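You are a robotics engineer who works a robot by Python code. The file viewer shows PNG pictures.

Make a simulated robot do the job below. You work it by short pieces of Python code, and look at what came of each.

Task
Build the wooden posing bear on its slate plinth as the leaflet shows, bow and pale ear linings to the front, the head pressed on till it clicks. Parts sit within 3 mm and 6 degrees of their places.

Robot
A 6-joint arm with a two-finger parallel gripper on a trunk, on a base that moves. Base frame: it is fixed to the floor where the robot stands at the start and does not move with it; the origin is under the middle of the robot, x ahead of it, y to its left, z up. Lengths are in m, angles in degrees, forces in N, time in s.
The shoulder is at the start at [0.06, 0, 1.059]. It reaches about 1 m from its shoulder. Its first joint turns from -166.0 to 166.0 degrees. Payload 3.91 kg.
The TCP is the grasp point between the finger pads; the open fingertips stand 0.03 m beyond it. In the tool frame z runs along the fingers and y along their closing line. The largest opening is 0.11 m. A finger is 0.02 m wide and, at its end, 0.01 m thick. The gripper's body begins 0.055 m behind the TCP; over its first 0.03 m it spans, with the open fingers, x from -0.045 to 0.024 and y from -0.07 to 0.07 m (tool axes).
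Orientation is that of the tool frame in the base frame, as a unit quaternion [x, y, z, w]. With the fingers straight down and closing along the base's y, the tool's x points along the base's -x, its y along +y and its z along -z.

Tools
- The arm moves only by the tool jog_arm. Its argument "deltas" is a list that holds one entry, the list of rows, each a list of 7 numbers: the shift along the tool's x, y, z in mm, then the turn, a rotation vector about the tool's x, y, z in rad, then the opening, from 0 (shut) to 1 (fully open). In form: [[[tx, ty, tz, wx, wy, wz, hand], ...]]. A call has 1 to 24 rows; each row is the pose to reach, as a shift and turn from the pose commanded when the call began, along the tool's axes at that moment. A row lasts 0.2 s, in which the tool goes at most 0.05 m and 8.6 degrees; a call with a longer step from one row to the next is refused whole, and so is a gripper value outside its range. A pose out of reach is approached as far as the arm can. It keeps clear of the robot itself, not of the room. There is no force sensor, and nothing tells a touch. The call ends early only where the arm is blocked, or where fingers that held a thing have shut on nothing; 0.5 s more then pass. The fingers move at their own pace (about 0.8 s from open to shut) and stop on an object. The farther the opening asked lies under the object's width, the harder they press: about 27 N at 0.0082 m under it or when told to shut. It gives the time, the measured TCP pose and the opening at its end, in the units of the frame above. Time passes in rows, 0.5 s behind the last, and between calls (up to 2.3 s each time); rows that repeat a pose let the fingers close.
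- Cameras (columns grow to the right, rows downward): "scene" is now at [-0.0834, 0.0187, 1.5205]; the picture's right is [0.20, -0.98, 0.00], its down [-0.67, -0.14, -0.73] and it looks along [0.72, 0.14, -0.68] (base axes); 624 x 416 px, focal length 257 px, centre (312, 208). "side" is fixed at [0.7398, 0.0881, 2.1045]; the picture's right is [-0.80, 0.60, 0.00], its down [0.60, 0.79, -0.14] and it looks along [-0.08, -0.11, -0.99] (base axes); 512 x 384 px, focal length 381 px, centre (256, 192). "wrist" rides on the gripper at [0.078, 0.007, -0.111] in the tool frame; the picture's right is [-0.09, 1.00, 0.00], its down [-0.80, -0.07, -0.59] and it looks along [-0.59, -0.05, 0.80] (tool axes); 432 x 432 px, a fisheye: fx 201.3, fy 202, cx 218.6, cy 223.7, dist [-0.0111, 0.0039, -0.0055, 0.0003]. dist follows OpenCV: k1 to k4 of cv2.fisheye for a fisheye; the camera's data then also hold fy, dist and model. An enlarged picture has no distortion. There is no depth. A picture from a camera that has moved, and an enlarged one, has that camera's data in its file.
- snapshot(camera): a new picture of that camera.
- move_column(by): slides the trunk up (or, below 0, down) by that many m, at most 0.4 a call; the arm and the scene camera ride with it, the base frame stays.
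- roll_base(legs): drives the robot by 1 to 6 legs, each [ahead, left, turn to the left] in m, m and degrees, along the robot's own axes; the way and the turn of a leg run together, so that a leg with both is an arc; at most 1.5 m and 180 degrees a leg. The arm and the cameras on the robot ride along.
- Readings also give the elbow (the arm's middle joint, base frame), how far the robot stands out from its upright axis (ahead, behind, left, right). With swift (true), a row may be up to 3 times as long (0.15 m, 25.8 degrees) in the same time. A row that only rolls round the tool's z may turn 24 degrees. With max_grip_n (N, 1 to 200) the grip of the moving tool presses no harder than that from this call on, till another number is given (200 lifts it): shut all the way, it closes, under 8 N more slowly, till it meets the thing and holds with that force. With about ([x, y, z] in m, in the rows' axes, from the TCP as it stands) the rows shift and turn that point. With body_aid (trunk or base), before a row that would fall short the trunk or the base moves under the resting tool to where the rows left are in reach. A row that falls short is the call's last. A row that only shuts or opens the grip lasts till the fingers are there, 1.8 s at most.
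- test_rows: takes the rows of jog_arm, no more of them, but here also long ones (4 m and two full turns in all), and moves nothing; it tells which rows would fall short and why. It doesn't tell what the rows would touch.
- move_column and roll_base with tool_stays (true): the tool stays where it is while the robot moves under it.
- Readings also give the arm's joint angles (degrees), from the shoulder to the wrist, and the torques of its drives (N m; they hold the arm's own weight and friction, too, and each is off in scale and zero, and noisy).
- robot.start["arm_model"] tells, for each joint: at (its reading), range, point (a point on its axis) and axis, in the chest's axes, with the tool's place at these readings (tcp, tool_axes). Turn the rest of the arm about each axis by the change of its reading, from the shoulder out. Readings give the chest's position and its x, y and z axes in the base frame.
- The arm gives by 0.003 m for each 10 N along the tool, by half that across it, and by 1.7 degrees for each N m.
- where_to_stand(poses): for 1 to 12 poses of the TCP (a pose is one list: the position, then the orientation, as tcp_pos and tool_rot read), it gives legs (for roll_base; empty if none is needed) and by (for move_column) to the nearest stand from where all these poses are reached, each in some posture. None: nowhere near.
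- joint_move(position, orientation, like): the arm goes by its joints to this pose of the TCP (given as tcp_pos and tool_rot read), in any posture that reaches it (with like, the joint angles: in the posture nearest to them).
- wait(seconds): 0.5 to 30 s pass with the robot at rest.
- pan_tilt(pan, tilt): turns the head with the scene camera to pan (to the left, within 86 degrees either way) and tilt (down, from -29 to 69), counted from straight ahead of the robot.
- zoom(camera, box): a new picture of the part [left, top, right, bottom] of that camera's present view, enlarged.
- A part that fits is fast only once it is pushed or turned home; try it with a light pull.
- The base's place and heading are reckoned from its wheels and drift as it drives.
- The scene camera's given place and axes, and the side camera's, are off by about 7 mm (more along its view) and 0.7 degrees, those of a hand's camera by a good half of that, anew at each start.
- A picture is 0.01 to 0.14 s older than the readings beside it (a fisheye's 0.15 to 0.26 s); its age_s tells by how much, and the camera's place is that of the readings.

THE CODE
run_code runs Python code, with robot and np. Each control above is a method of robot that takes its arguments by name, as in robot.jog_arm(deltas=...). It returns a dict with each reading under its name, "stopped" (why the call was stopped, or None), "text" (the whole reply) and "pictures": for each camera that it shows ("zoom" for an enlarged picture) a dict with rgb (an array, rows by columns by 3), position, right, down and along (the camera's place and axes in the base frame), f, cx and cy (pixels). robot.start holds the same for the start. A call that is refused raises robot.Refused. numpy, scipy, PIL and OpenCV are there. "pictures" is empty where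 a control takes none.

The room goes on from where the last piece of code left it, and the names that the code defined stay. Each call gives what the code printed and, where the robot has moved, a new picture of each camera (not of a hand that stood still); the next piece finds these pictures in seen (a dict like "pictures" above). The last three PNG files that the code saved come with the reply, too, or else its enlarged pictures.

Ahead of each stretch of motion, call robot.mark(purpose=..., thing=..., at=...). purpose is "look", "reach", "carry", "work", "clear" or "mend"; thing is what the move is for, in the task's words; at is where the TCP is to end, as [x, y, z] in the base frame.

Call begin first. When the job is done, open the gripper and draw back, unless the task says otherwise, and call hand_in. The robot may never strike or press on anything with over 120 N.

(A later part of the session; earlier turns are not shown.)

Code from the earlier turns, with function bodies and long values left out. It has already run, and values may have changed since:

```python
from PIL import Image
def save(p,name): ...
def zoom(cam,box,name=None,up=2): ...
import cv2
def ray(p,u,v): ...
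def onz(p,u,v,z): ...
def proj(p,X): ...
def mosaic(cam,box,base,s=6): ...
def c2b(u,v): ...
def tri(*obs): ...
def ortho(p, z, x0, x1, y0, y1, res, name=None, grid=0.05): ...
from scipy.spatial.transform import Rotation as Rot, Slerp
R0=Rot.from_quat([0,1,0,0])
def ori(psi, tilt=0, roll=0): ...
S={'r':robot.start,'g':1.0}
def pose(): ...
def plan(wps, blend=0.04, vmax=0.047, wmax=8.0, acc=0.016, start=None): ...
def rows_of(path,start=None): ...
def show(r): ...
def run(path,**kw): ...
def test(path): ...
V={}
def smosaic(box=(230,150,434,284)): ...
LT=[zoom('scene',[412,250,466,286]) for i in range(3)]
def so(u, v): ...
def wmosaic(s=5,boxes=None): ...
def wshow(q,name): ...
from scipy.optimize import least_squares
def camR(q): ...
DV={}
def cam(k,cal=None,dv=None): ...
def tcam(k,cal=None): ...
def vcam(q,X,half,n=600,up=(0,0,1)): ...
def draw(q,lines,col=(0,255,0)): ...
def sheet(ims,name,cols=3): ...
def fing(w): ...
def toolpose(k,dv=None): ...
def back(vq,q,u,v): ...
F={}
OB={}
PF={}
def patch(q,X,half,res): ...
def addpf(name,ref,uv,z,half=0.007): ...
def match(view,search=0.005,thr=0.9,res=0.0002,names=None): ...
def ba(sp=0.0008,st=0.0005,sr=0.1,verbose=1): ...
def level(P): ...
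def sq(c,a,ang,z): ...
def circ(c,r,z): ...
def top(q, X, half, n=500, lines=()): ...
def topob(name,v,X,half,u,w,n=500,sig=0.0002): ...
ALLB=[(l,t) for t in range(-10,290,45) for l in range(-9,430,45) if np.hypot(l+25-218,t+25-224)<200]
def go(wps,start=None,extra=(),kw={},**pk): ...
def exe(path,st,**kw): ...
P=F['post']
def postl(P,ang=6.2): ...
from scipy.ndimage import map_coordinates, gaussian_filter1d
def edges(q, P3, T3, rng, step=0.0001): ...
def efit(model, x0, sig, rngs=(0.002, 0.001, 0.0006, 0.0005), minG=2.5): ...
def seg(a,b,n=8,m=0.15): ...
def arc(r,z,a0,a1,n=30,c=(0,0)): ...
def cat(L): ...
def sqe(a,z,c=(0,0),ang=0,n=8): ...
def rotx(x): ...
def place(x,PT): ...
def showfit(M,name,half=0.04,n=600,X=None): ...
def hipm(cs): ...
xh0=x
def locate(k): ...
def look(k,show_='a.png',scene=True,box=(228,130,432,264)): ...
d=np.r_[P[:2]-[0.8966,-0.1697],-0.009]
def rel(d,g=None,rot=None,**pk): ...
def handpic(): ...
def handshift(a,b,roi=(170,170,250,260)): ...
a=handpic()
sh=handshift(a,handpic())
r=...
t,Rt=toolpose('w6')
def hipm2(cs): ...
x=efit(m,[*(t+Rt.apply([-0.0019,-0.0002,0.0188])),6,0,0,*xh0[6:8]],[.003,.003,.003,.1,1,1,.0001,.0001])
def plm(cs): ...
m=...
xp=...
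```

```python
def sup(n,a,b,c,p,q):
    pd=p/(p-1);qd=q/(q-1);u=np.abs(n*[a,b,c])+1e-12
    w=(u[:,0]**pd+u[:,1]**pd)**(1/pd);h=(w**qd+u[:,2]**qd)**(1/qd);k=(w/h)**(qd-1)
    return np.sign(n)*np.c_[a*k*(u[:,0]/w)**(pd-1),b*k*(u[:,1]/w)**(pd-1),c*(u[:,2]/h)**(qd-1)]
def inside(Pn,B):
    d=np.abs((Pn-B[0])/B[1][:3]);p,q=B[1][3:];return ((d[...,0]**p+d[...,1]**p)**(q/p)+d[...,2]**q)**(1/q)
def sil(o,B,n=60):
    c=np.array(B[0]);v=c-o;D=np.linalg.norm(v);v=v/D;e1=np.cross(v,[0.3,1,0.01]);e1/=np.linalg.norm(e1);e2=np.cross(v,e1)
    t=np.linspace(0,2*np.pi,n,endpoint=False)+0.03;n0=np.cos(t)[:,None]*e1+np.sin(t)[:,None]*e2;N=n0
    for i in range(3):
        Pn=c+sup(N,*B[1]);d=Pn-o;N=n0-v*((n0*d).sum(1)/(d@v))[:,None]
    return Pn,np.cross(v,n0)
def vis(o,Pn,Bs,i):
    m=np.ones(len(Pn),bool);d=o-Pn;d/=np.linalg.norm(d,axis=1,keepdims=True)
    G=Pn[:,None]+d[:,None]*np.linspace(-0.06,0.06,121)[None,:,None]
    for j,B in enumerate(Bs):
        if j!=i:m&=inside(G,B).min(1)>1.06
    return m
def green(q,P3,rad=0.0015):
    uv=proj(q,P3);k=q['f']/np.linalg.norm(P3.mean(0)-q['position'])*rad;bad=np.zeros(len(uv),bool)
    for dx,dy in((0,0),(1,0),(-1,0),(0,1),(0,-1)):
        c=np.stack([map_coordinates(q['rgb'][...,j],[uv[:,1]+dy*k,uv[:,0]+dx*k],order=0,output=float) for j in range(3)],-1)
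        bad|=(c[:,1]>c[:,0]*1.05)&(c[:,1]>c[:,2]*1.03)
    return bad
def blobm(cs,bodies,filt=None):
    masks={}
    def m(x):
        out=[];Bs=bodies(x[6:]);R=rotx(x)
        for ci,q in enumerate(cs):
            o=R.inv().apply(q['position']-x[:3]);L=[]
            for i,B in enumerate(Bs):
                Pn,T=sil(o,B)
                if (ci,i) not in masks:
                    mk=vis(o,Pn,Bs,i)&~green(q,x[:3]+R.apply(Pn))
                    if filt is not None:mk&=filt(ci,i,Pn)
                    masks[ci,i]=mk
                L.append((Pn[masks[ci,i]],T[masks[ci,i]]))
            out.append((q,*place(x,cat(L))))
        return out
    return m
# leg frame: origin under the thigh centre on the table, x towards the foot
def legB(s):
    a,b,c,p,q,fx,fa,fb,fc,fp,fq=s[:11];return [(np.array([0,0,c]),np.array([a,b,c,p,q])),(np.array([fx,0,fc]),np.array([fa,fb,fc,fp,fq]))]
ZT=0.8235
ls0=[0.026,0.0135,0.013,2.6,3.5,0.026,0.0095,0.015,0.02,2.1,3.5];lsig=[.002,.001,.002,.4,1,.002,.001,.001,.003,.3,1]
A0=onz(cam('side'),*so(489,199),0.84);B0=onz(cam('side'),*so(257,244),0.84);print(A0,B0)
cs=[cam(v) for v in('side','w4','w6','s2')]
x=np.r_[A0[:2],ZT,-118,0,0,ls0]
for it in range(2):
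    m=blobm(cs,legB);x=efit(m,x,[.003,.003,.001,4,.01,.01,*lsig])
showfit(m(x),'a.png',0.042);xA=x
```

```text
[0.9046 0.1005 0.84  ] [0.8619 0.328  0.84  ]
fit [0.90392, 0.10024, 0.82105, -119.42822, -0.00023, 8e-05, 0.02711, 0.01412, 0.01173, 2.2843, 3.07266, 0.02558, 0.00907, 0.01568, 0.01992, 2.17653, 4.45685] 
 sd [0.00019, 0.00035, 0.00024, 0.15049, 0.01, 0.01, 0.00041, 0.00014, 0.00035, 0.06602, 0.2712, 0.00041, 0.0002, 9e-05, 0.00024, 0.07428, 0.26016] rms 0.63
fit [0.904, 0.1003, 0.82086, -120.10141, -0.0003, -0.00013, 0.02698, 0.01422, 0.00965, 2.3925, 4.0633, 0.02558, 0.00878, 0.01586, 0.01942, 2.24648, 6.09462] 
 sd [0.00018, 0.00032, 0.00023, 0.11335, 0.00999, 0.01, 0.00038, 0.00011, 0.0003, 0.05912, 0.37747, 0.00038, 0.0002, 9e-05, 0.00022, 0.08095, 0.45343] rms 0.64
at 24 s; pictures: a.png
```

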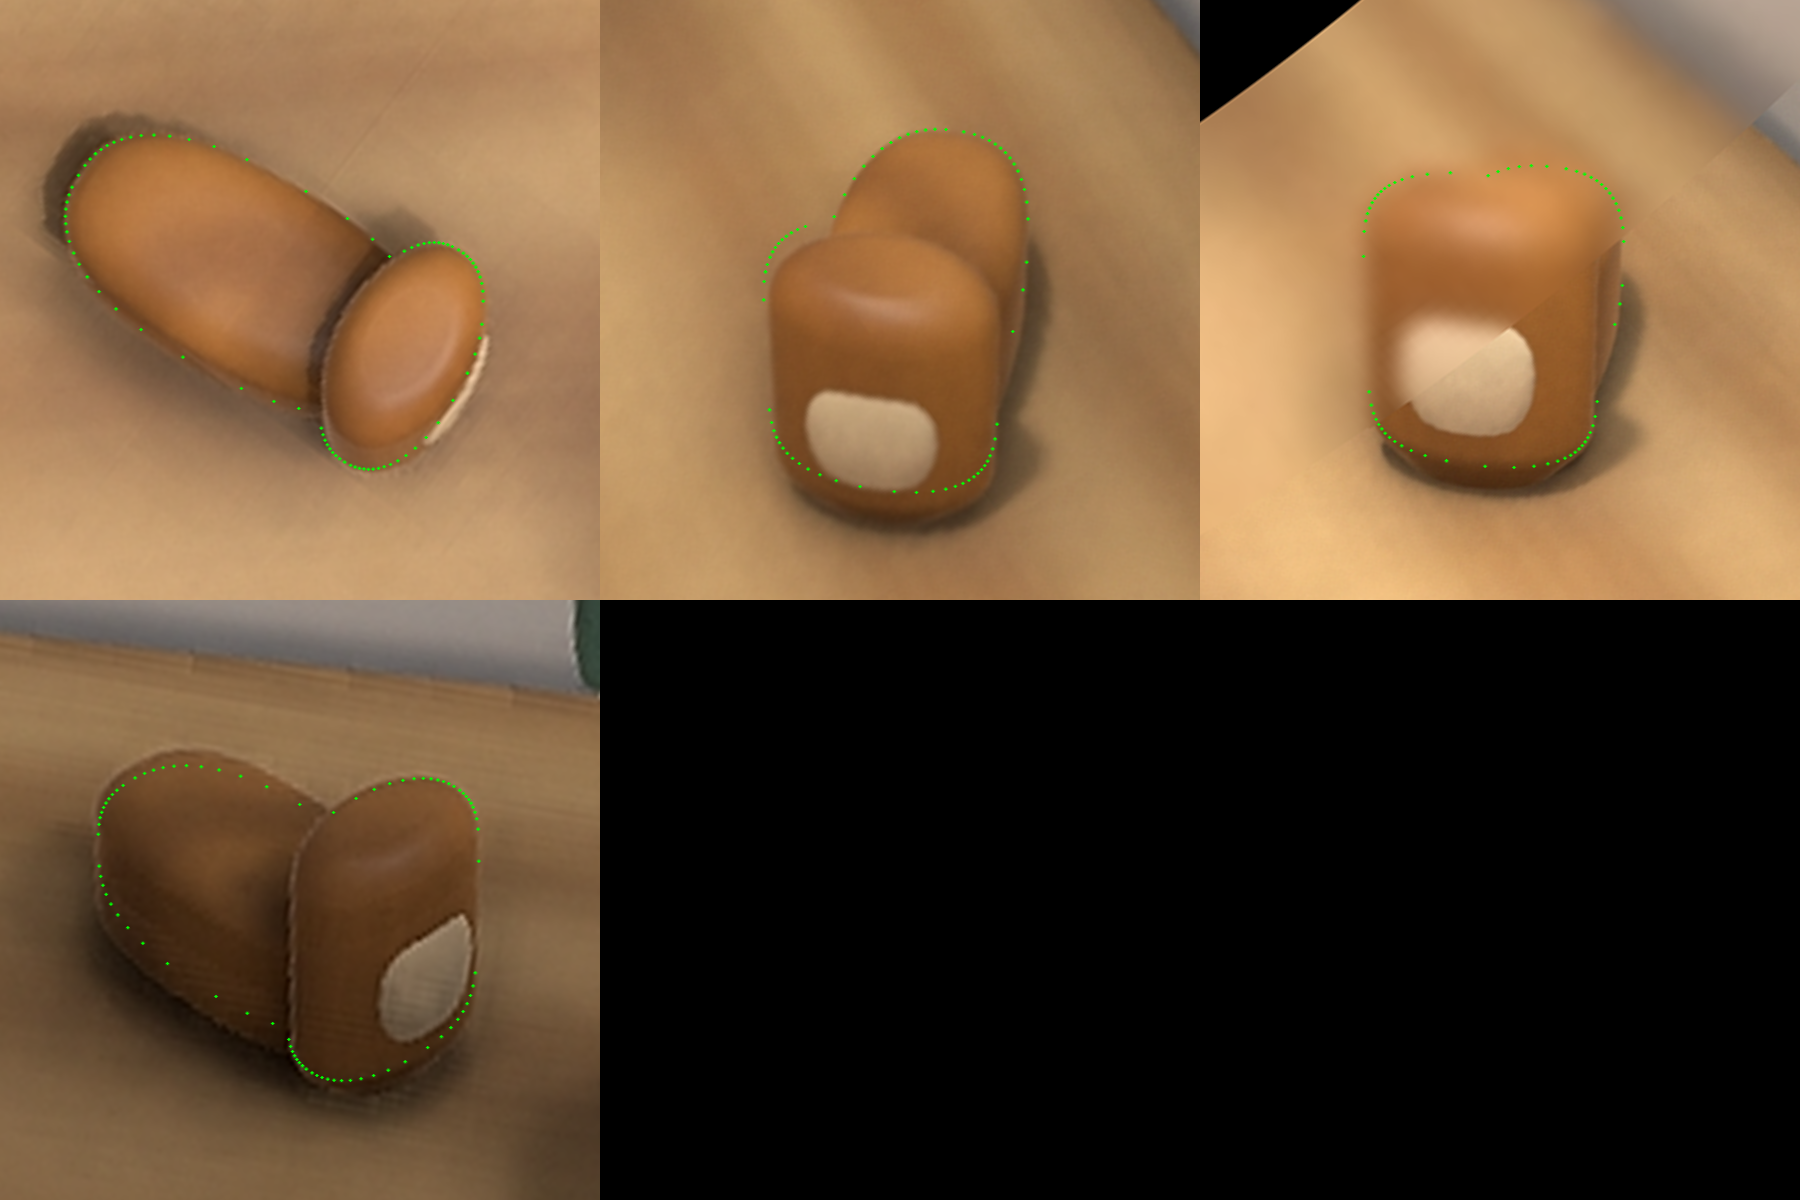

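```python
def silt(o,B,t):
    c=np.array(B[0]);v=c-o;v=v/np.linalg.norm(v);e1=np.cross(v,[0.3,1,0.01]);e1/=np.linalg.norm(e1);e2=np.cross(v,e1)
    n0=np.cos(t)[:,None]*e1+np.sin(t)[:,None]*e2;N=n0
    for i in range(3):
        Pn=c+sup(N,*B[1]);d=Pn-o;N=n0-v*((n0*d).sum(1)/(d@v))[:,None]
    return Pn,np.cross(v,n0),v
def blobm(cs,bodies,filt=None,n=60):
    ts={}
    def m(x):
        out=[];Bs=bodies(x[6:]);R=rotx(x)
        for ci,q in enumerate(cs):
            o=R.inv().apply(q['position']-x[:3]);L=[]
            for i,B in enumerate(Bs):
                if (ci,i) not in ts:
                    t=np.linspace(0,2*np.pi,721);Pn,T,v=silt(o,B,t);Pp=Pn-np.outer(Pn@v,v);s=np.r_[0,np.cumsum(np.linalg.norm(np.diff(Pp,axis=0),axis=1))];s=s/s[-1]*0.8+t/t[-1]*0.2
                    t=np.interp((np.arange(n)+.5)/n,s,t);Pn,T,v=silt(o,B,t);mk=vis(o,Pn,Bs,i)&~green(q,x[:3]+R.apply(Pn))
                    if filt is not None:mk&=filt(ci,i,Pn)
                    ts[ci,i]=t[mk]
                if len(ts[ci,i]):L.append(silt(o,B,ts[ci,i])[:2])
            out.append((q,*place(x,cat(L))))
        return out
    return m
ZT=0.8183
ls0=[0.027,0.014,0.0135,2.4,3.5,0.0256,0.009,0.0158,0.021,2.1,4]
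x=np.r_[0.904,0.1003,ZT,-120,0,0,ls0]
cs=[cam(v) for v in('side','w4','w5','s2')]
for it in range(2):
    m=blobm(cs,legB);x=efit(m,x,[.003,.003,.0005,4,.01,.01,*lsig],rngs=(0.0012,0.0008,0.0005))
showfit(m(x),'a.png',0.042);xA=x
# leaflet top view as an orthographic camera in the plinth frame (origin post foot, x to the back)
lt=np.mean([p['rgb'].astype(float) for p in LT],0).astype(np.uint8);g=lt.mean(2)
cn=np.array([[364,216],[844,151],[820,627],[349,697]])/2.;Ls=[]
for i in range(4):
    a,b=cn[i],cn[(i+1)%4];tv=(b-a)/np.linalg.norm(b-a);n=np.array([-tv[1],tv[0]]);s=np.arange(-4,4.01,.1);pts=[]
    for u in np.linspace(.08,.92,30):
        G=a+(b-a)*u+s[:,None]*n-0.5;pr=map_coordinates(g,[G[:,1],G[:,0]],order=1);pts.append(a+(b-a)*u+n*s[np.abs(pr-(pr[0]+pr[-1])/2).argmin()])
    pts=np.array(pts);c=pts.mean(0);nn=np.linalg.svd(pts-c)[2][1];Ls.append(np.r_[nn,-nn@c])
cn=np.array([(lambda h:h[:2]/h[2])(np.cross(Ls[i-1],Ls[i])) for i in range(4)]);print(cn)
Hh=cv2.getPerspectiveTransform(np.float32(cn-0.5),np.float32([[50,50],[950,50],[950,950],[50,950]])-0.5)
kk=900/0.1482
LF=dict(rgb=cv2.warpPerspective(lt,Hh,(1000,1000),flags=cv2.INTER_CUBIC),position=np.array([(xp[11]-xp[12])/2,0,50.]),right=np.array([0,-1.,0]),down=np.array([-1.,0,0]),along=np.array([0,0,-1.]),f=kk*50,cx=500,cy=500,cam='side')
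def outl(x,bodies,o):
    R=rotx(x);return [x[:3]+R.apply(silt(R.inv().apply(o-x[:3]),B,np.linspace(0,2*np.pi,361))[0]) for B in bodies(x[6:])]
L=[]
for s in(1,-1):L+=outl(np.r_[-xp[6],s*xp[7],0,180-s*32,0,0,xA[6:]],legB,LF['position'])+[sq((-xp[6],s*xp[7]),0.008,-s*32,0)]
L+=[circ((0,0),0.028,0)]
Image.fromarray(draw(LF,L)).resize((1400,1400),Image.LANCZOS).save('b.png')
```

```text
fit [0.90409, 0.10066, 0.81928, -119.75861, 0.00017, -7e-05, 0.02641, 0.01415, 0.01253, 2.39152, 4.03889, 0.02597, 0.00882, 0.01557, 0.02055, 2.26846, 5.90874] 
 sd [0.00016, 0.00028, 0.00028, 0.1235, 0.00999, 0.01, 0.00036, 9e-05, 0.00032, 0.05966, 0.30303, 0.00034, 0.00018, 7e-05, 0.00028, 0.08214, 0.42283] rms 0.67
fit [0.90408, 0.10066, 0.82004, -119.65802, 0.00042, -0.00032, 0.02632, 0.01413, 0.01175, 2.39365, 4.75246, 0.02595, 0.00869, 0.01546, 0.01979, 2.4005, 7.27781] 
 sd [0.00015, 0.00027, 0.00025, 0.1215, 0.00999, 0.01, 0.00035, 9e-05, 0.00028, 0.05956, 0.40523, 0.00033, 0.00018, 7e-05, 0.00025, 0.09036, 0.56606] rms 0.64
[[181.732  107.7638]
 [421.3201  75.7017]
 [409.6315 314.536 ]
 [174.159  348.8001]]
at 24 s; pictures: a.png, b.png
```

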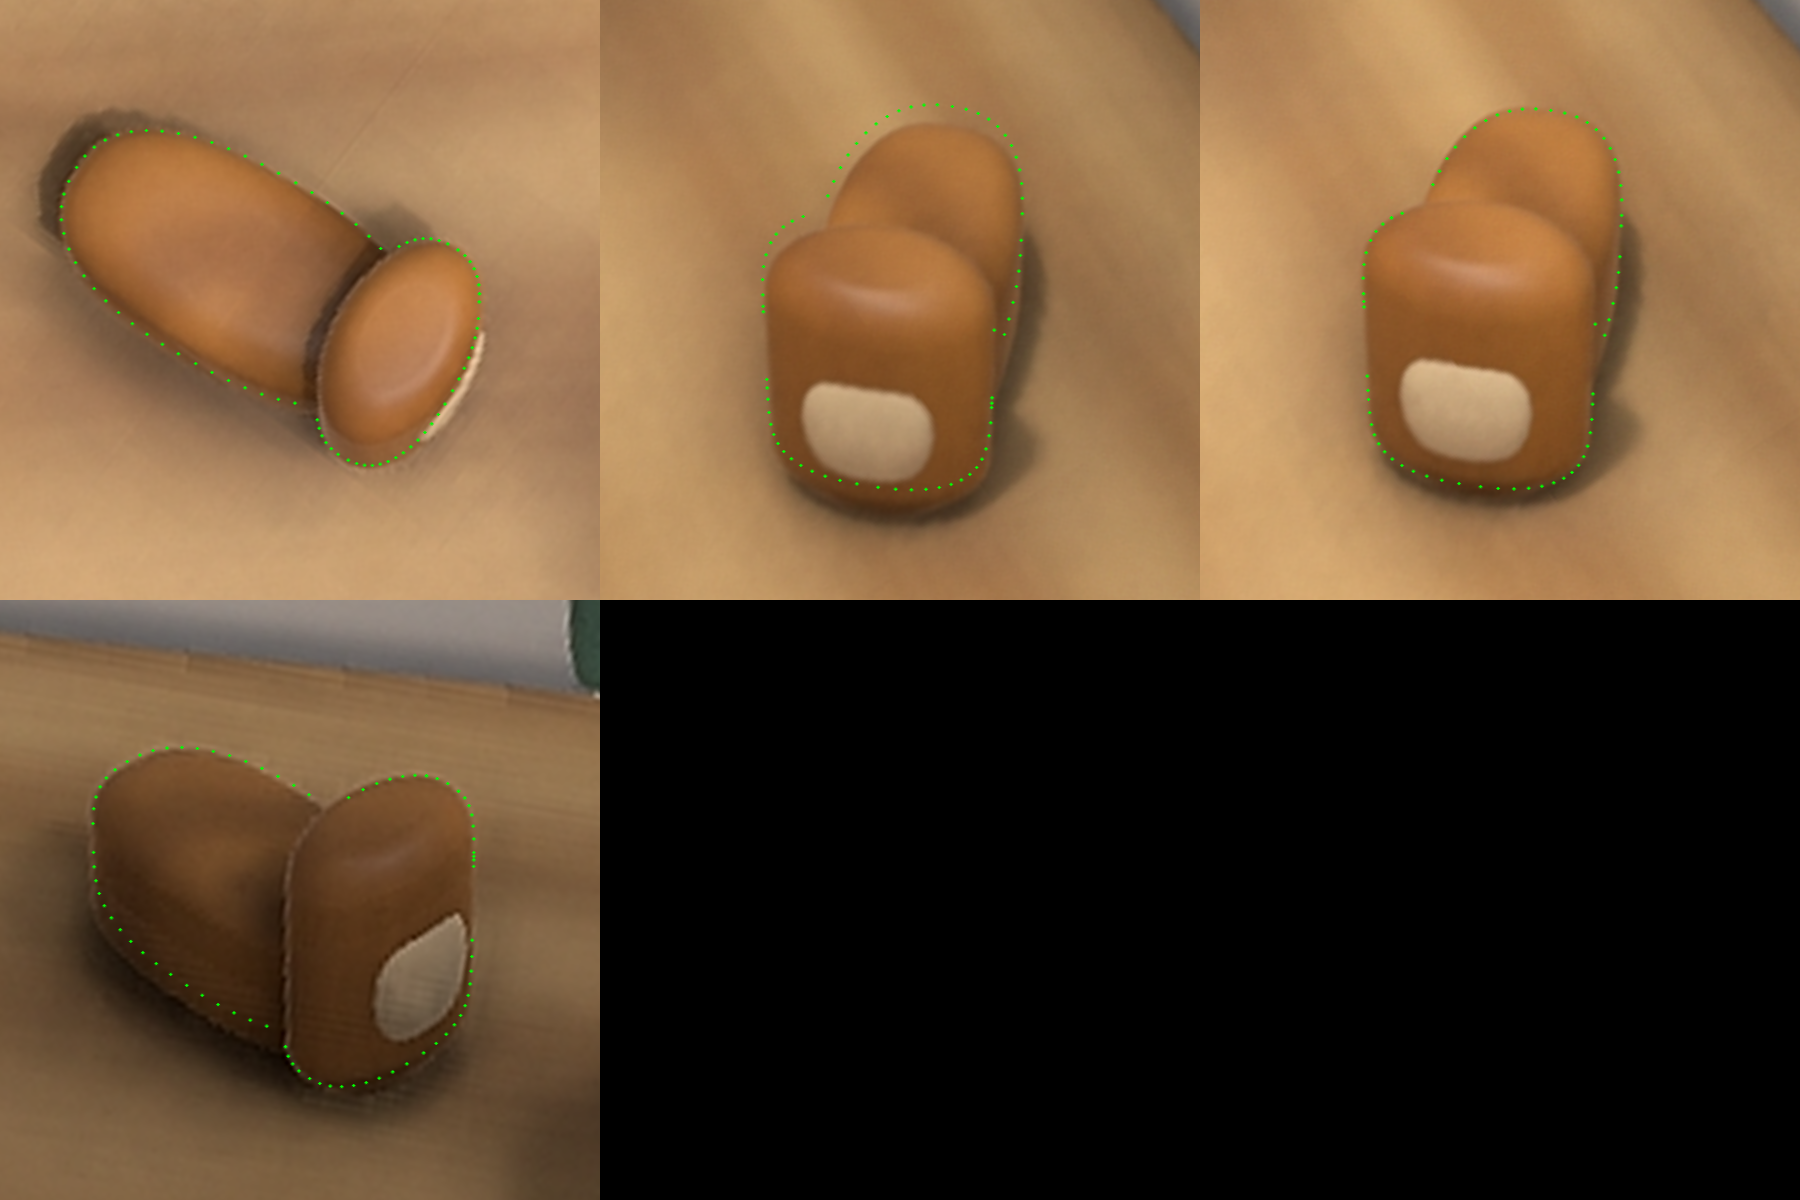

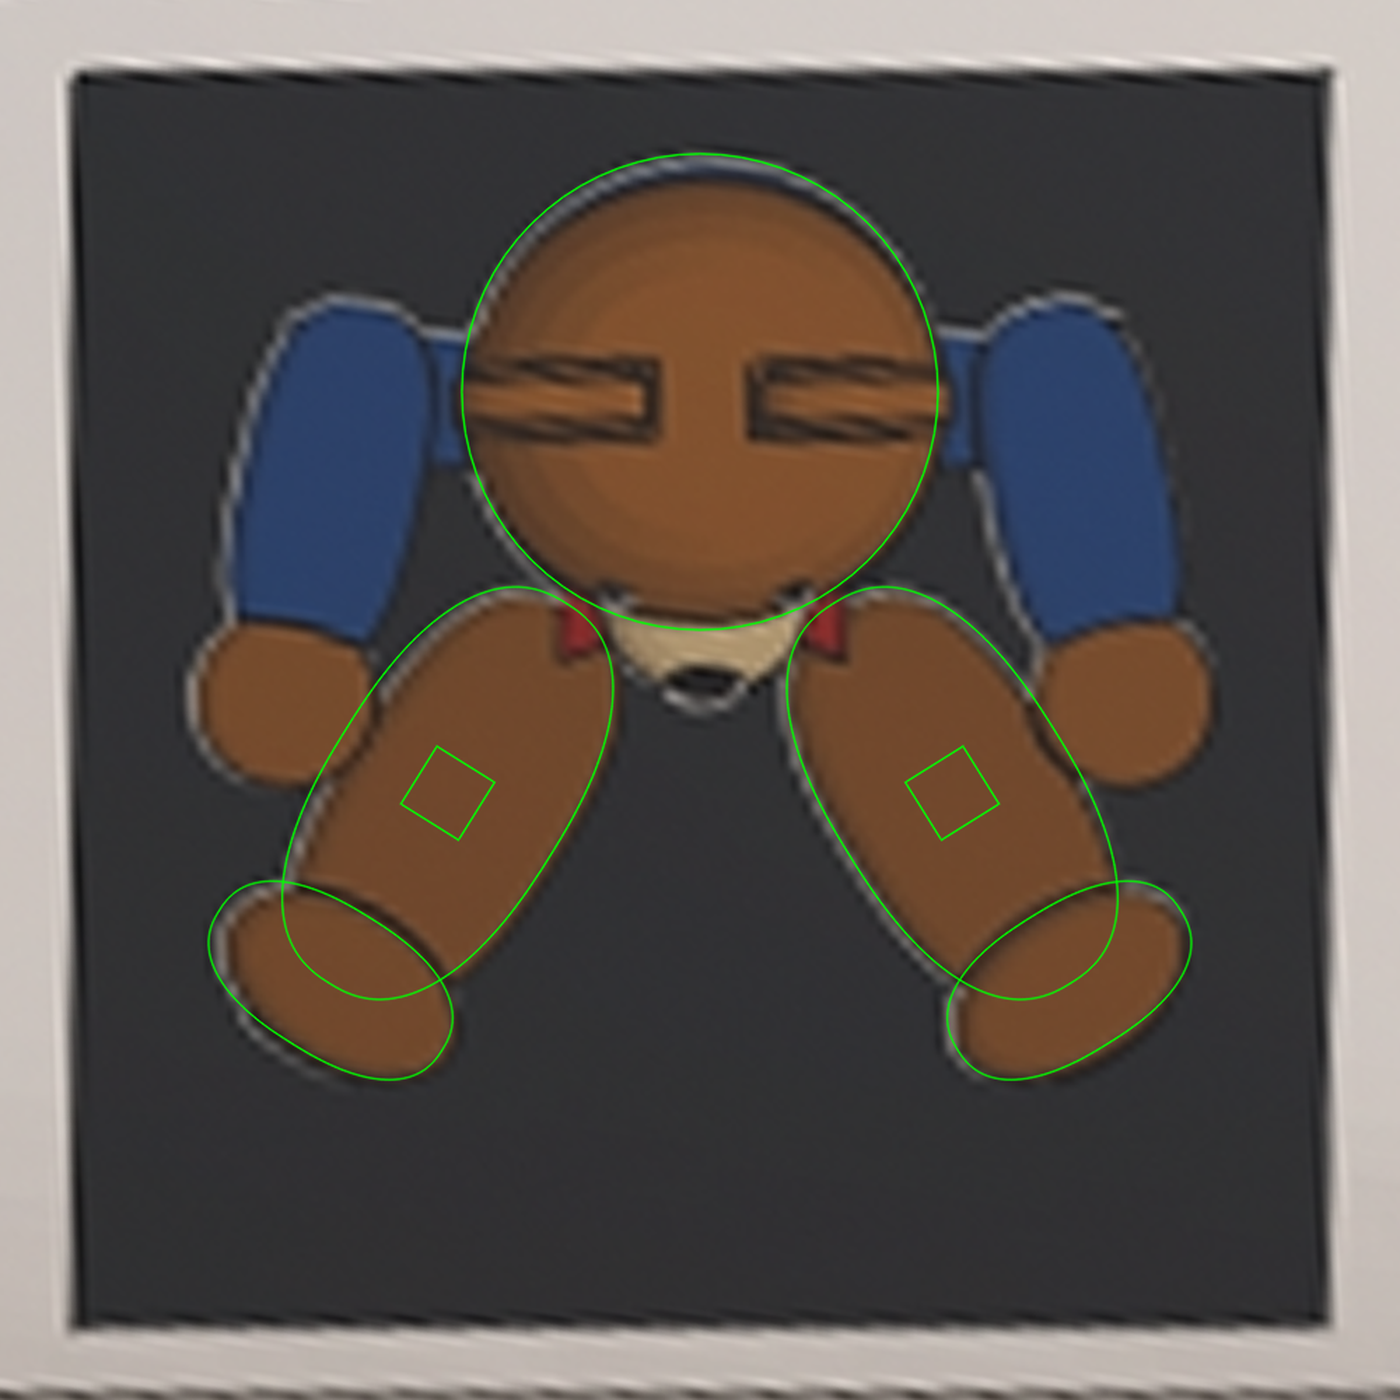

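```python
for box in ([375,170,432,227],[375,170,432,227],[372,168,429,225],[345,164,402,221],[300,29,357,86],[140,120,197,177],[140,120,197,177],[6,160,63,217]):
    p=zoom('wrist',box);print(box,p['f'],p['cx'],p['cy'],p['age_s'],p['along'],p['position'])
for v in ('w4','w5','w6'):match(v)
V['w6b']=wmosaic(boxes=[(max(6,min(l,381)),max(6,t)) for l,t in ALLB]);DV['w6b']=DV['w6'].copy();match('w6b')
for k in [k for k in OB if k[1]=='w6b']:del OB[k]
sheet([V[v]['rgb'][600:1050,1650:2100] for v in ('w4','w5','w6','w6b')],'a.png',4)
```

```text
[375, 170, 432, 227] 444.6 -441.8 319.0 0.202 [ 0.5959  0.0189 -0.8029] [ 0.8145 -0.1752  1.0053]
[375, 170, 432, 227] 444.6 -441.8 319.0 0.202 [ 0.5959  0.0189 -0.8029] [ 0.8145 -0.1752  1.0053]
[372, 168, 429, 225] 462.7 -445.8 329.0 0.202 [ 0.5959  0.0189 -0.8029] [ 0.8145 -0.1752  1.0053]
[345, 164, 402, 221] 660.1 -481.8 369.3 0.202 [ 0.5959  0.0189 -0.8029] [ 0.8145 -0.1752  1.0053]
[300, 29, 357, 86] 266.4 -139.5 571.2 0.202 [ 0.5959  0.0189 -0.8029] [ 0.8145 -0.1752  1.0053]
[140, 120, 197, 177] 1182.0 551.2 711.6 0.202 [ 0.5959  0.0189 -0.8029] [ 0.8145 -0.1752  1.0053]
[140, 120, 197, 177] 1182.0 551.2 711.6 0.202 [ 0.5959  0.0189 -0.8029] [ 0.8145 -0.1752  1.0053]
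[6, 160, 63, 217] 205.5 440.6 440.6 0.202 [ 0.5959  0.0189 -0.8029] [ 0.8145 -0.1752  1.0053]
w4 9 p1c3 0.99 (0.8,-1.7); p1eL 0.92 (0.7,-2.4); p1eR 0.93 (0.7,-2.1); lab1 0.98 (-0.2,0.2); lab2 0.98 (0.2,0.0); lab3 0.99 (0.1,0.1); nut 0.99 (-0.4,-0.5); lab4 1.00 (0.1,0.2); lab5 1.00 (-0.2,0.2)
w5 11 p1c3 0.99 (0.3,-0.4); p1eL 0.96 (0.0,0.1); p1eR 0.94 (-0.0,-0.0); lab1 0.98 (-0.2,0.2); lab2 0.98 (0.1,0.0); lab3 0.98 (0.1,0.0); nut 0.99 (0.0,-0.3); lab4 1.00 (0.1,0.1); lab5 1.00 (-0.1,0.1); pegL 0.99 (0.1,0.6); pegR 0.99 (0.0,0.2)
w6 7 p1c3 0.99 (0.2,-0.2); lab1 0.98 (-0.2,0.1); nut 0.99 (-0.1,-0.3); lab4 0.99 (0.1,-0.0); lab5 1.00 (-0.1,0.0); pegL 0.99 (-0.1,0.8); pegR 0.98 (0.0,0.0)
w6b 7 p1c3 0.99 (0.2,-0.2); lab1 0.98 (-0.2,0.1); nut 0.99 (-0.0,-0.3); lab4 0.99 (0.0,-0.0); lab5 1.00 (-0.1,0.0); pegL 0.99 (-0.1,0.8); pegR 0.98 (0.0,0.0)
at 24 s; pictures: a.png
```

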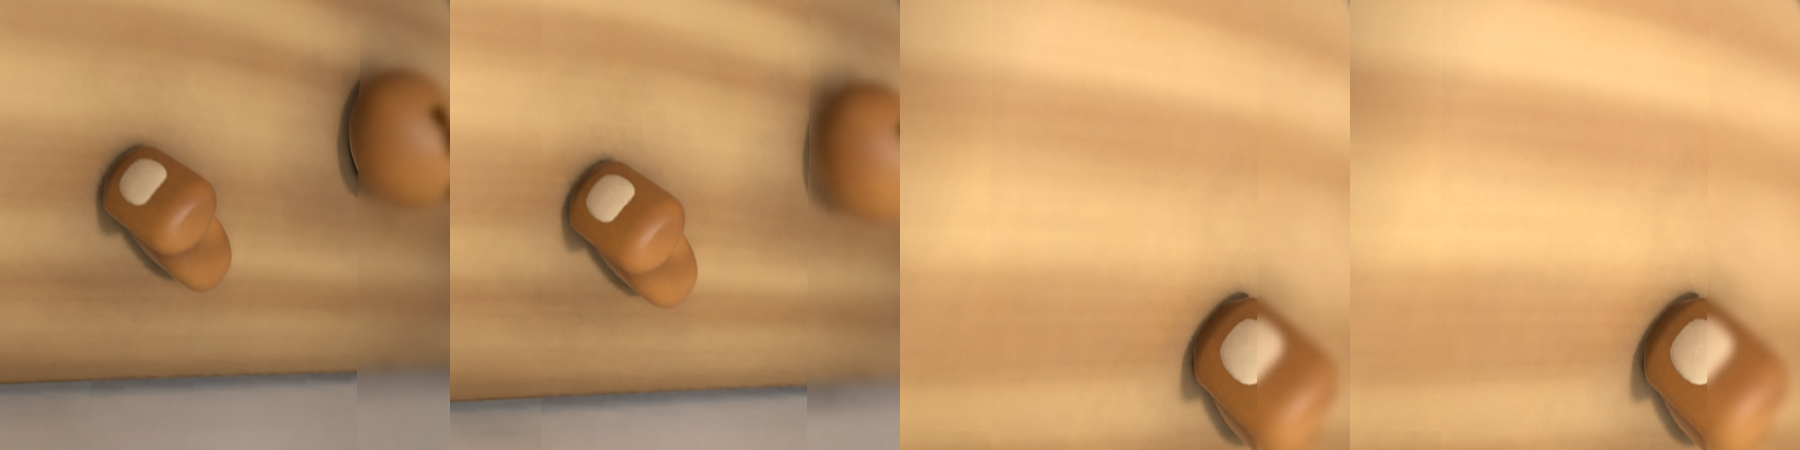

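```python
del V['w6b'],DV['w6b']
OB[('pegL','w4')]=(np.array([910.5+250,301+250]),0.7);OB[('pegR','w4')]=(np.array([672+250,323.5+250]),0.7)
for v in ('w5','w6','s4','s5','s6'):match(v,0.002,0.85,names=['pegL','pegR'])
V['w4']['rot']=(Rot.from_euler('x',0.3,degrees=True)*Rot.from_quat(V['w4']['rot'])).as_quat()
ba(sp=0.0012,st=0.0007,sr=0.25)
print({k:F[k] for k in('pegL','pegR','post')})
match('w4')
m=plm([(cam('w4'),'pflrbo'),(cam('w5'),'pflrbo'),(cam('w6'),'pflr'),(cam('w2'),'pro'),(cam('side'),'prbo'),(cam('s2'),'bo')])
xp=efit(m,xp,[.001,.001,.002,1,.01,.01,.001,.001,.002,2,.001,.001,.001],rngs=(0.0008,0.0005,0.0004))
for s in(1,-1):
    m=blobm([LF],legB,lambda ci,i,Pn:(i==1)|(Pn[:,1]*s>0)|(Pn[:,0]>0.008)|(Pn[:,0]<-0.008));x=efit(m,np.r_[-xp[6],s*xp[7],0,180-s*31,0,0,xA[6:]],[.002,.002,1e-5,2,.001,.001,*(np.array(lsig)*0.1)],rngs=(0.0008,0.0006))
print('back edge',[onz(cam('side'),*so(u,v),ZT) for u,v in((105,175),(500,131),(1213,50))],'left edge',[onz(cam('side'),*so(u,v),ZT) for u,v in((67,220),(122,711))])
print('wall foot',[onz(cam('side'),*so(u,v),0.0) for u,v in((1230,143),(1360,128))])
```

```text
w5 2 pegL 0.99 (0.0,0.6); pegR 0.99 (0.0,0.2)
w6 2 pegL 0.99 (-0.1,0.8); pegR 0.98 (0.0,0.0)
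s4 2 pegL 0.86 (0.4,0.6); pegR 0.89 (0.6,0.1)
s5 2 pegL 0.88 (-0.1,0.5); pegR 0.89 (0.1,0.1)
s6 1 pegR 0.87 (0.4,-0.0)
cost 90.9 297
wrist [ 1.75  4.02  2.43 -0.04 -0.1  -0.19] +- [0.42 0.32 0.48 0.08 0.12 0.11]
scene [15.25 -3.4  -3.31 -1.25 -0.02  0.05] +- [1.8  1.87 2.05 0.14 0.16 0.15]
side [ 10.88 -14.19   0.94   0.21   0.17  -0.32] +- [3.67 3.71 2.18 0.17 0.17 0.11]
s1 [-0.1   0.48 -0.39 -0.04 -0.01 -0.04] 
s2 [ 0.26 -0.18 -0.02  0.    0.02 -0.02] 
s3 [ 0.56 -0.34 -0.54  0.01  0.01 -0.01] 
s4 [-1.13  0.14  1.22 -0.11 -0.03  0.07] 
s5 [ 0.18 -0.07 -0.08 -0.03 -0.    0.02] 
s6 [ 0.56 -0.1  -0.25 -0.01  0.02 -0.01] 
w1 [ 0.81 -0.22 -0.62 -0.01 -0.07 -0.03] [-0.51  0.59  0.99]
w2 [-1.41 -0.3  -0.24  0.04  0.03 -0.08] [-0.24  0.05  0.04]
w3 [ 0.54 -0.88  0.11  0.01 -0.04 -0.07] [-0.56  1.17 -0.43]
w4 [ 0.07  1.5   0.65  0.13 -0.04 -0.05] [ 0.21 -0.07 -1.93]
w5 [-1.18  0.96 -0.54 -0.08  0.14 -0.02] [ 0.23 -0.61 -0.09]
w6 [-0.81  1.23 -1.51  0.04 -0.01 -0.14] [ 0.36 -0.45  0.68]
{'pegL': array([ 0.843 , -0.1473,  0.854 ]), 'pegR': array([ 0.8493, -0.206 ,  0.8541]), 'post': array([ 0.8942, -0.172 ,  0.9423])}
w4 11 p1c3 0.99 (0.5,-0.7); p1c4 0.94 (0.5,-0.4); p1nose 0.94 (0.4,-0.6); p1eL 0.92 (0.3,-0.7); p1eR 0.94 (0.3,-0.6); lab1 0.98 (-0.1,0.2); lab2 0.98 (0.1,0.1); lab3 0.99 (0.1,0.1); nut 0.99 (-0.1,-0.3); lab4 1.00 (0.1,0.2); lab5 1.00 (-0.1,0.1)
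fit [0.8933, -0.17138, 0.84172, 6.22701, 0.00347, 0.00188, 0.04723, 0.02949, 0.01233, 31.89199, 0.07418, 0.03814, 0.11018] 
 sd [7e-05, 2e-05, 0.00011, 0.01994, 0.0098, 0.00991, 7e-05, 3e-05, 0.00014, 0.68582, 4e-05, 8e-05, 8e-05] rms 0.42
fit [-0.04737, 0.02929, -0.0, 148.10635, 0.0, -0.0, 0.02639, 0.01408, 0.01175, 2.3943, 4.75246, 0.02583, 0.00859, 0.0153, 0.01978, 2.37691, 7.27764] 
 sd [0.00011, 8e-05, 1e-05, 0.1336, 0.001, 0.001, 0.00015, 6e-05, 0.0002, 0.03186, 0.1, 0.00013, 8e-05, 6e-05, 0.0003, 0.02766, 0.1] rms 0.7
fit [-0.04703, -0.02952, -0.0, 210.53297, 0.0, 0.0, 0.02639, 0.01402, 0.01175, 2.41012, 4.75245, 0.02608, 0.00876, 0.01537, 0.01979, 2.38198, 7.27773] 
 sd [0.0001, 7e-05, 1e-05, 0.16133, 0.001, 0.001, 0.00014, 6e-05, 0.0002, 0.03059, 0.1, 0.00013, 8e-05, 7e-05, 0.0003, 0.02838, 0.1] rms 0.84
back edge [array([0.9333, 0.4825, 0.8183]), array([0.9746, 0.0892, 0.8183]), array([ 1.0505, -0.6183,  0.8183])] left edge [array([0.8888, 0.5207, 0.8183]), array([0.3995, 0.469 , 0.8183])]
wall foot [array([ 1.0901, -1.0852,  0.    ]), array([ 1.1131, -1.2957,  0.    ])]
at 24 s; pictures: none, as the robot has not moved
```

```python
def plan(wps,blend=0.04,vmax=0.047,wmax=8.0,acc=0.016,start=None,tail=0.0015):
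    p0,r0=start or pose()
    P=[p0];Q=[r0];G=[S['g']]
    for w in wps:
        P.append(np.array(w[0],float));Q.append(w[1] if len(w)>1 and w[1] is not None else Q[-1]);G.append(w[2]/0.11 if len(w)>2 and w[2] is not None else G[-1])
    P=np.array(P);n=len(P)-1;L=np.maximum(np.linalg.norm(np.diff(P,axis=0),axis=1),1e-6)
    u=np.linspace(0,n,400*n+1)
    X=np.stack([np.interp(u,range(n+1),P[:,i]) for i in range(3)],-1)
    for i in range(1,n):
        b=blend[i-1] if hasattr(blend,'__len__') else blend
        if b<=0: continue
        a1=min(b/L[i-1],0.5);a2=min(b/L[i],0.5)
        m=(u>i-a1)&(u<i+a2);t=np.where(u[m]<i,0.5*(u[m]-i+a1)/a1,0.5+0.5*(u[m]-i)/a2)[:,None]
        A=P[i]+(P[i-1]-P[i])*a1;B=P[i]+(P[i+1]-P[i])*a2
        X[m]=(1-t)**2*A+2*t*(1-t)*P[i]+t**2*B
    sl=Slerp(range(n+1),Rot.concatenate(Q));RR=sl(u)
    ds=np.maximum(np.linalg.norm(np.diff(X,axis=0),axis=1),np.degrees((RR[1:]*RR[:-1].inv()).magnitude())*vmax/wmax)+1e-9
    s=np.r_[0,np.cumsum(ds)];T=s[-1]
    for N in range(1,200):
        k=np.arange(N);v=np.minimum(vmax,acc*np.minimum(k+0.7,(N-k-0.5)*0.8))
        if tail:v=np.minimum(v,tail*3.5**np.minimum(N-1-k,10))
        if v.sum()>=T:break
    sk=np.cumsum(v)*T/v.sum();uk=np.clip(np.interp(sk,s,u),0,n)
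    return [(np.array([np.interp(a,u,X[:,i]) for i in range(3)]),sl(a),float(np.interp(a,range(n+1),G))) for a in uk]
def leggrasp(x,tilt=22):
    Rg=ori(x[3]+180,tilt);G=np.r_[x[:2],ZT]+Rot.from_euler('z',x[3],degrees=True).apply([-0.002,0,0.0158]);return G-Rg.apply([0,0,0.021]),Rg
tg,Rg=leggrasp(xA);print(tg)
c=S['cmd']
robot.mark(purpose='clear',thing='hips of the bear',at=[0.885,-0.172,1.0])
wps=[([0.885,-0.172,1.01],ori(8),0.068),(tg+[-0.01,-0.03,0.11],Rg,0.05),(tg+[0,0,0.045],Rg,0.046)]
test(plan(wps,start=c))
r=exe([(c[0]+[0,0,0.003],c[1],0.068/0.11),(c[0]+[0,0,0.004],c[1],0.068/0.11)],c)
robot.mark(purpose='reach',thing='first leg of the bear',at=list(tg))
r=go(wps,blend=[0.035,0.04])
look('w7');p=zoom('scene',[230,165,334,234],'b.png')
```

```text
[0.9012 0.0956 0.8536]
15 rows; every row is in reach
t 25.0 tcp [0.8922, -0.1716, 0.8945] psi 6.42 roll 0.11 tilt 0.01 w 0.0684 stopped None 
  J [43.4, 68.6, 0.0, 39.9, 0.2, 71.4, -15.7] T [-0.33, -21.8, 0.52, -11.45, -0.7, 0.07, -0.02] chest [0.1524, -0.0309, 1.06]
t 28.2 tcp [0.9013, 0.0942, 0.8984] psi 60.25 roll 0.31 tilt 22.44 w 0.047 stopped None 
  J [27.1, 62.5, 0.0, 51.0, 22.1, 54.7, -64.0] T [-0.26, -21.2, 0.33, -10.96, -0.41, -0.24, -0.01] chest [0.1524, -0.0305, 1.0594]
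w7 9 p1c4 0.97 (1.8,0.3); p2c3 0.99 (1.8,-1.0); p2c4 0.96 (1.7,-1.6); p2face 0.92 (1.8,-0.9); p3face 0.90 (1.7,-3.5); p3hR 0.95 (2.3,-3.2); p3hL 0.93 (2.4,-4.0); p3c3 0.96 (1.8,-4.4); p3c4 0.93 (1.2,-3.6)
w7 9 cost 17.9 tool [0.9004 0.0936 0.8997] [60.32  0.42 22.47] reading-tool [ 0.9  0.6 -1.3]
s7 8 p1c1 0.92 (0.1,0.4); p1c2 0.95 (-0.2,0.6); p1c3 0.99 (0.3,0.1); p1c4 0.95 (0.2,0.5); p1nose 0.98 (0.1,0.3); p1eL 0.99 (0.1,0.3); p1eR 0.99 (0.1,0.3); p2c3 0.99 (0.2,0.1)
s7 8 cost 0.3
at 28 s; pictures: scene, wrist, side, a.png, b.png
```

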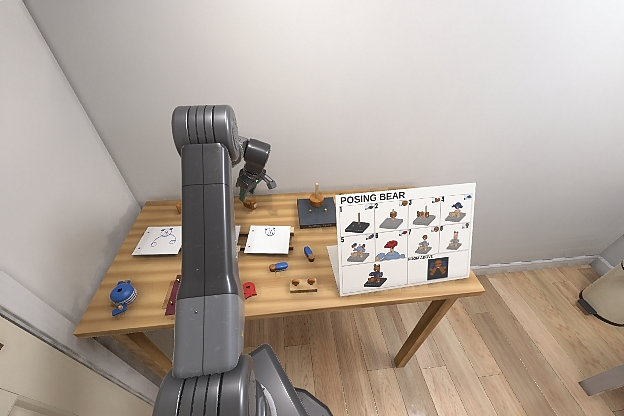

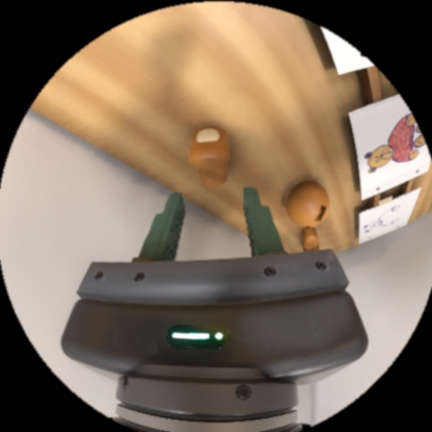

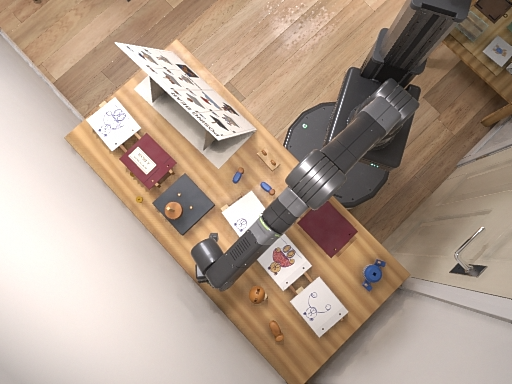

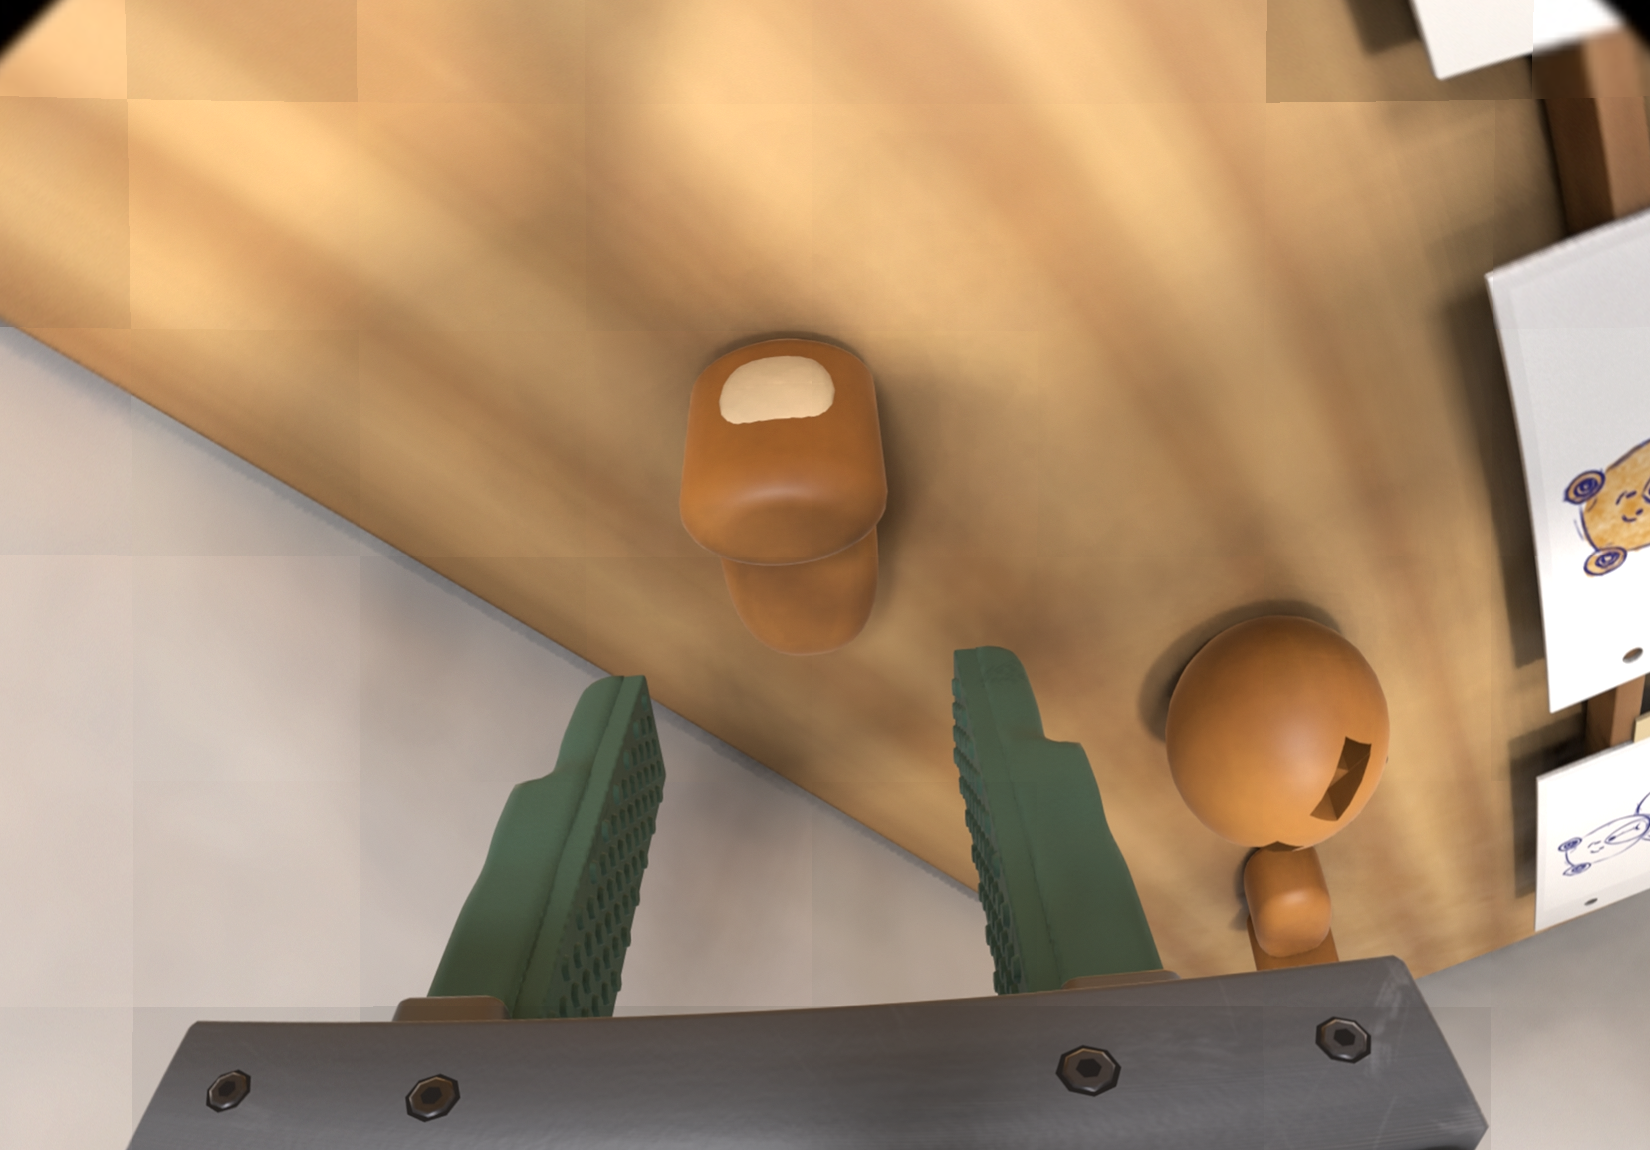

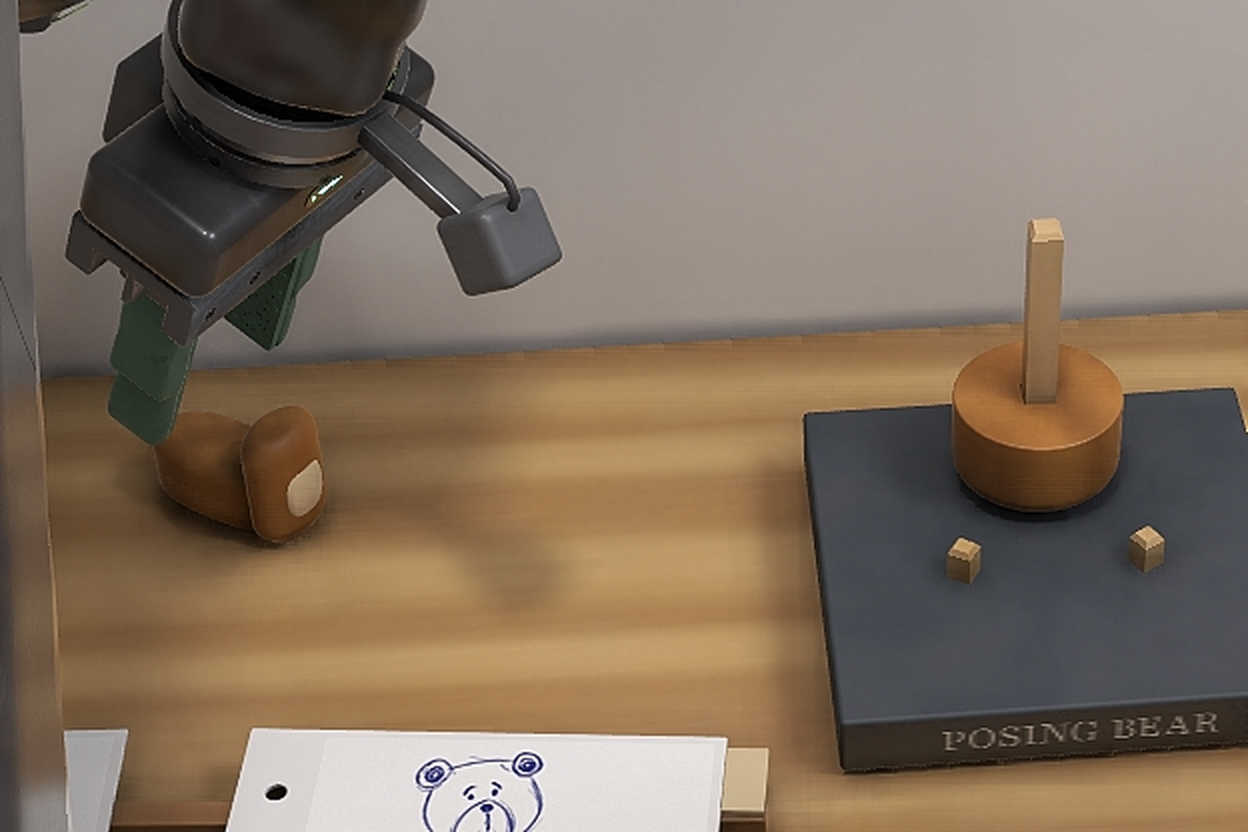

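```python
ba(sp=0.0012,st=0.0007,sr=0.25,verbose=0);print(toolpose('w7')[0],{k:F[k] for k in('pegL','pegR','post')})
def legB(s):
    a,b,c,p,q,fx,fa,fb,fc,fp,fq,z1,z2=s[:13];return [(np.array([0,0,z1]),np.array([a,b,c,p,q])),(np.array([fx,0,z2]),np.array([fa,fb,fc,fp,fq]))]
lsig=[.0003,.001,.002,.3,.7,.0003,.001,.001,.003,.3,.7,.001,.001]
cs=[cam(v) for v in('side','w4','w5','s2','w7','s7')]
x=np.r_[xA[:2],ZT,xA[3:6],0.0264,0.0141,0.013,2.4,4,0.026,0.0087,0.0154,0.021,2.2,5,0.013,0.021]
for it in range(2):
    m=blobm(cs,legB,lambda ci,i,Pn:Pn[:,2]>0.008);x=efit(m,x,[.003,.003,1e-5,4,.01,.01,*lsig],rngs=(0.0012,0.0008,0.0005),minG=1.5)
showfit(m(x),'a.png',0.04,500);xA=x
```

```text
cost 99.4 341
wrist [ 1.93  4.13  2.46 -0.06 -0.17 -0.11] +- [0.36 0.28 0.44 0.07 0.1  0.1 ]
scene [13.92 -3.13 -3.34 -1.22 -0.07  0.  ] +- [1.66 1.76 1.96 0.13 0.15 0.14]
side [ 10.23 -14.62   2.55   0.25   0.13  -0.39] +- [3.57 3.58 2.03 0.16 0.16 0.09]
[0.9007 0.0936 0.8991] {'pegL': array([ 0.8432, -0.1472,  0.8537]), 'pegR': array([ 0.8494, -0.206 ,  0.8537]), 'post': array([ 0.8945, -0.1721,  0.9421])}
fit [0.90426, 0.10063, 0.8183, -119.8765, 0.00016, -7e-05, 0.02632, 0.01417, 0.01166, 2.44823, 4.48767, 0.02574, 0.0092, 0.0156, 0.02133, 1.91675, 5.45427, 0.01349, 0.02104] 
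 sd [0.00011, 0.00018, 1e-05, 0.0832, 0.00999, 0.01, 0.00021, 7e-05, 0.00081, 0.04845, 0.51441, 0.00021, 0.00017, 5e-05, 0.00064, 0.05797, 0.361, 0.00071, 0.00053] rms 0.52
fit [0.90426, 0.10058, 0.8183, -119.94782, 0.0, 0.00021, 0.02628, 0.01409, 0.00991, 2.44726, 4.57635, 0.02565, 0.00959, 0.0156, 0.02058, 1.81557, 5.62905, 0.01481, 0.02153] 
 sd [0.0001, 0.00016, 1e-05, 0.083, 0.00999, 0.01, 0.0002, 7e-05, 0.00071, 0.04626, 0.53776, 0.00019, 0.00021, 5e-05, 0.00075, 0.05435, 0.39433, 0.00052, 0.00067] rms 0.48
at 28 s; pictures: a.png
```

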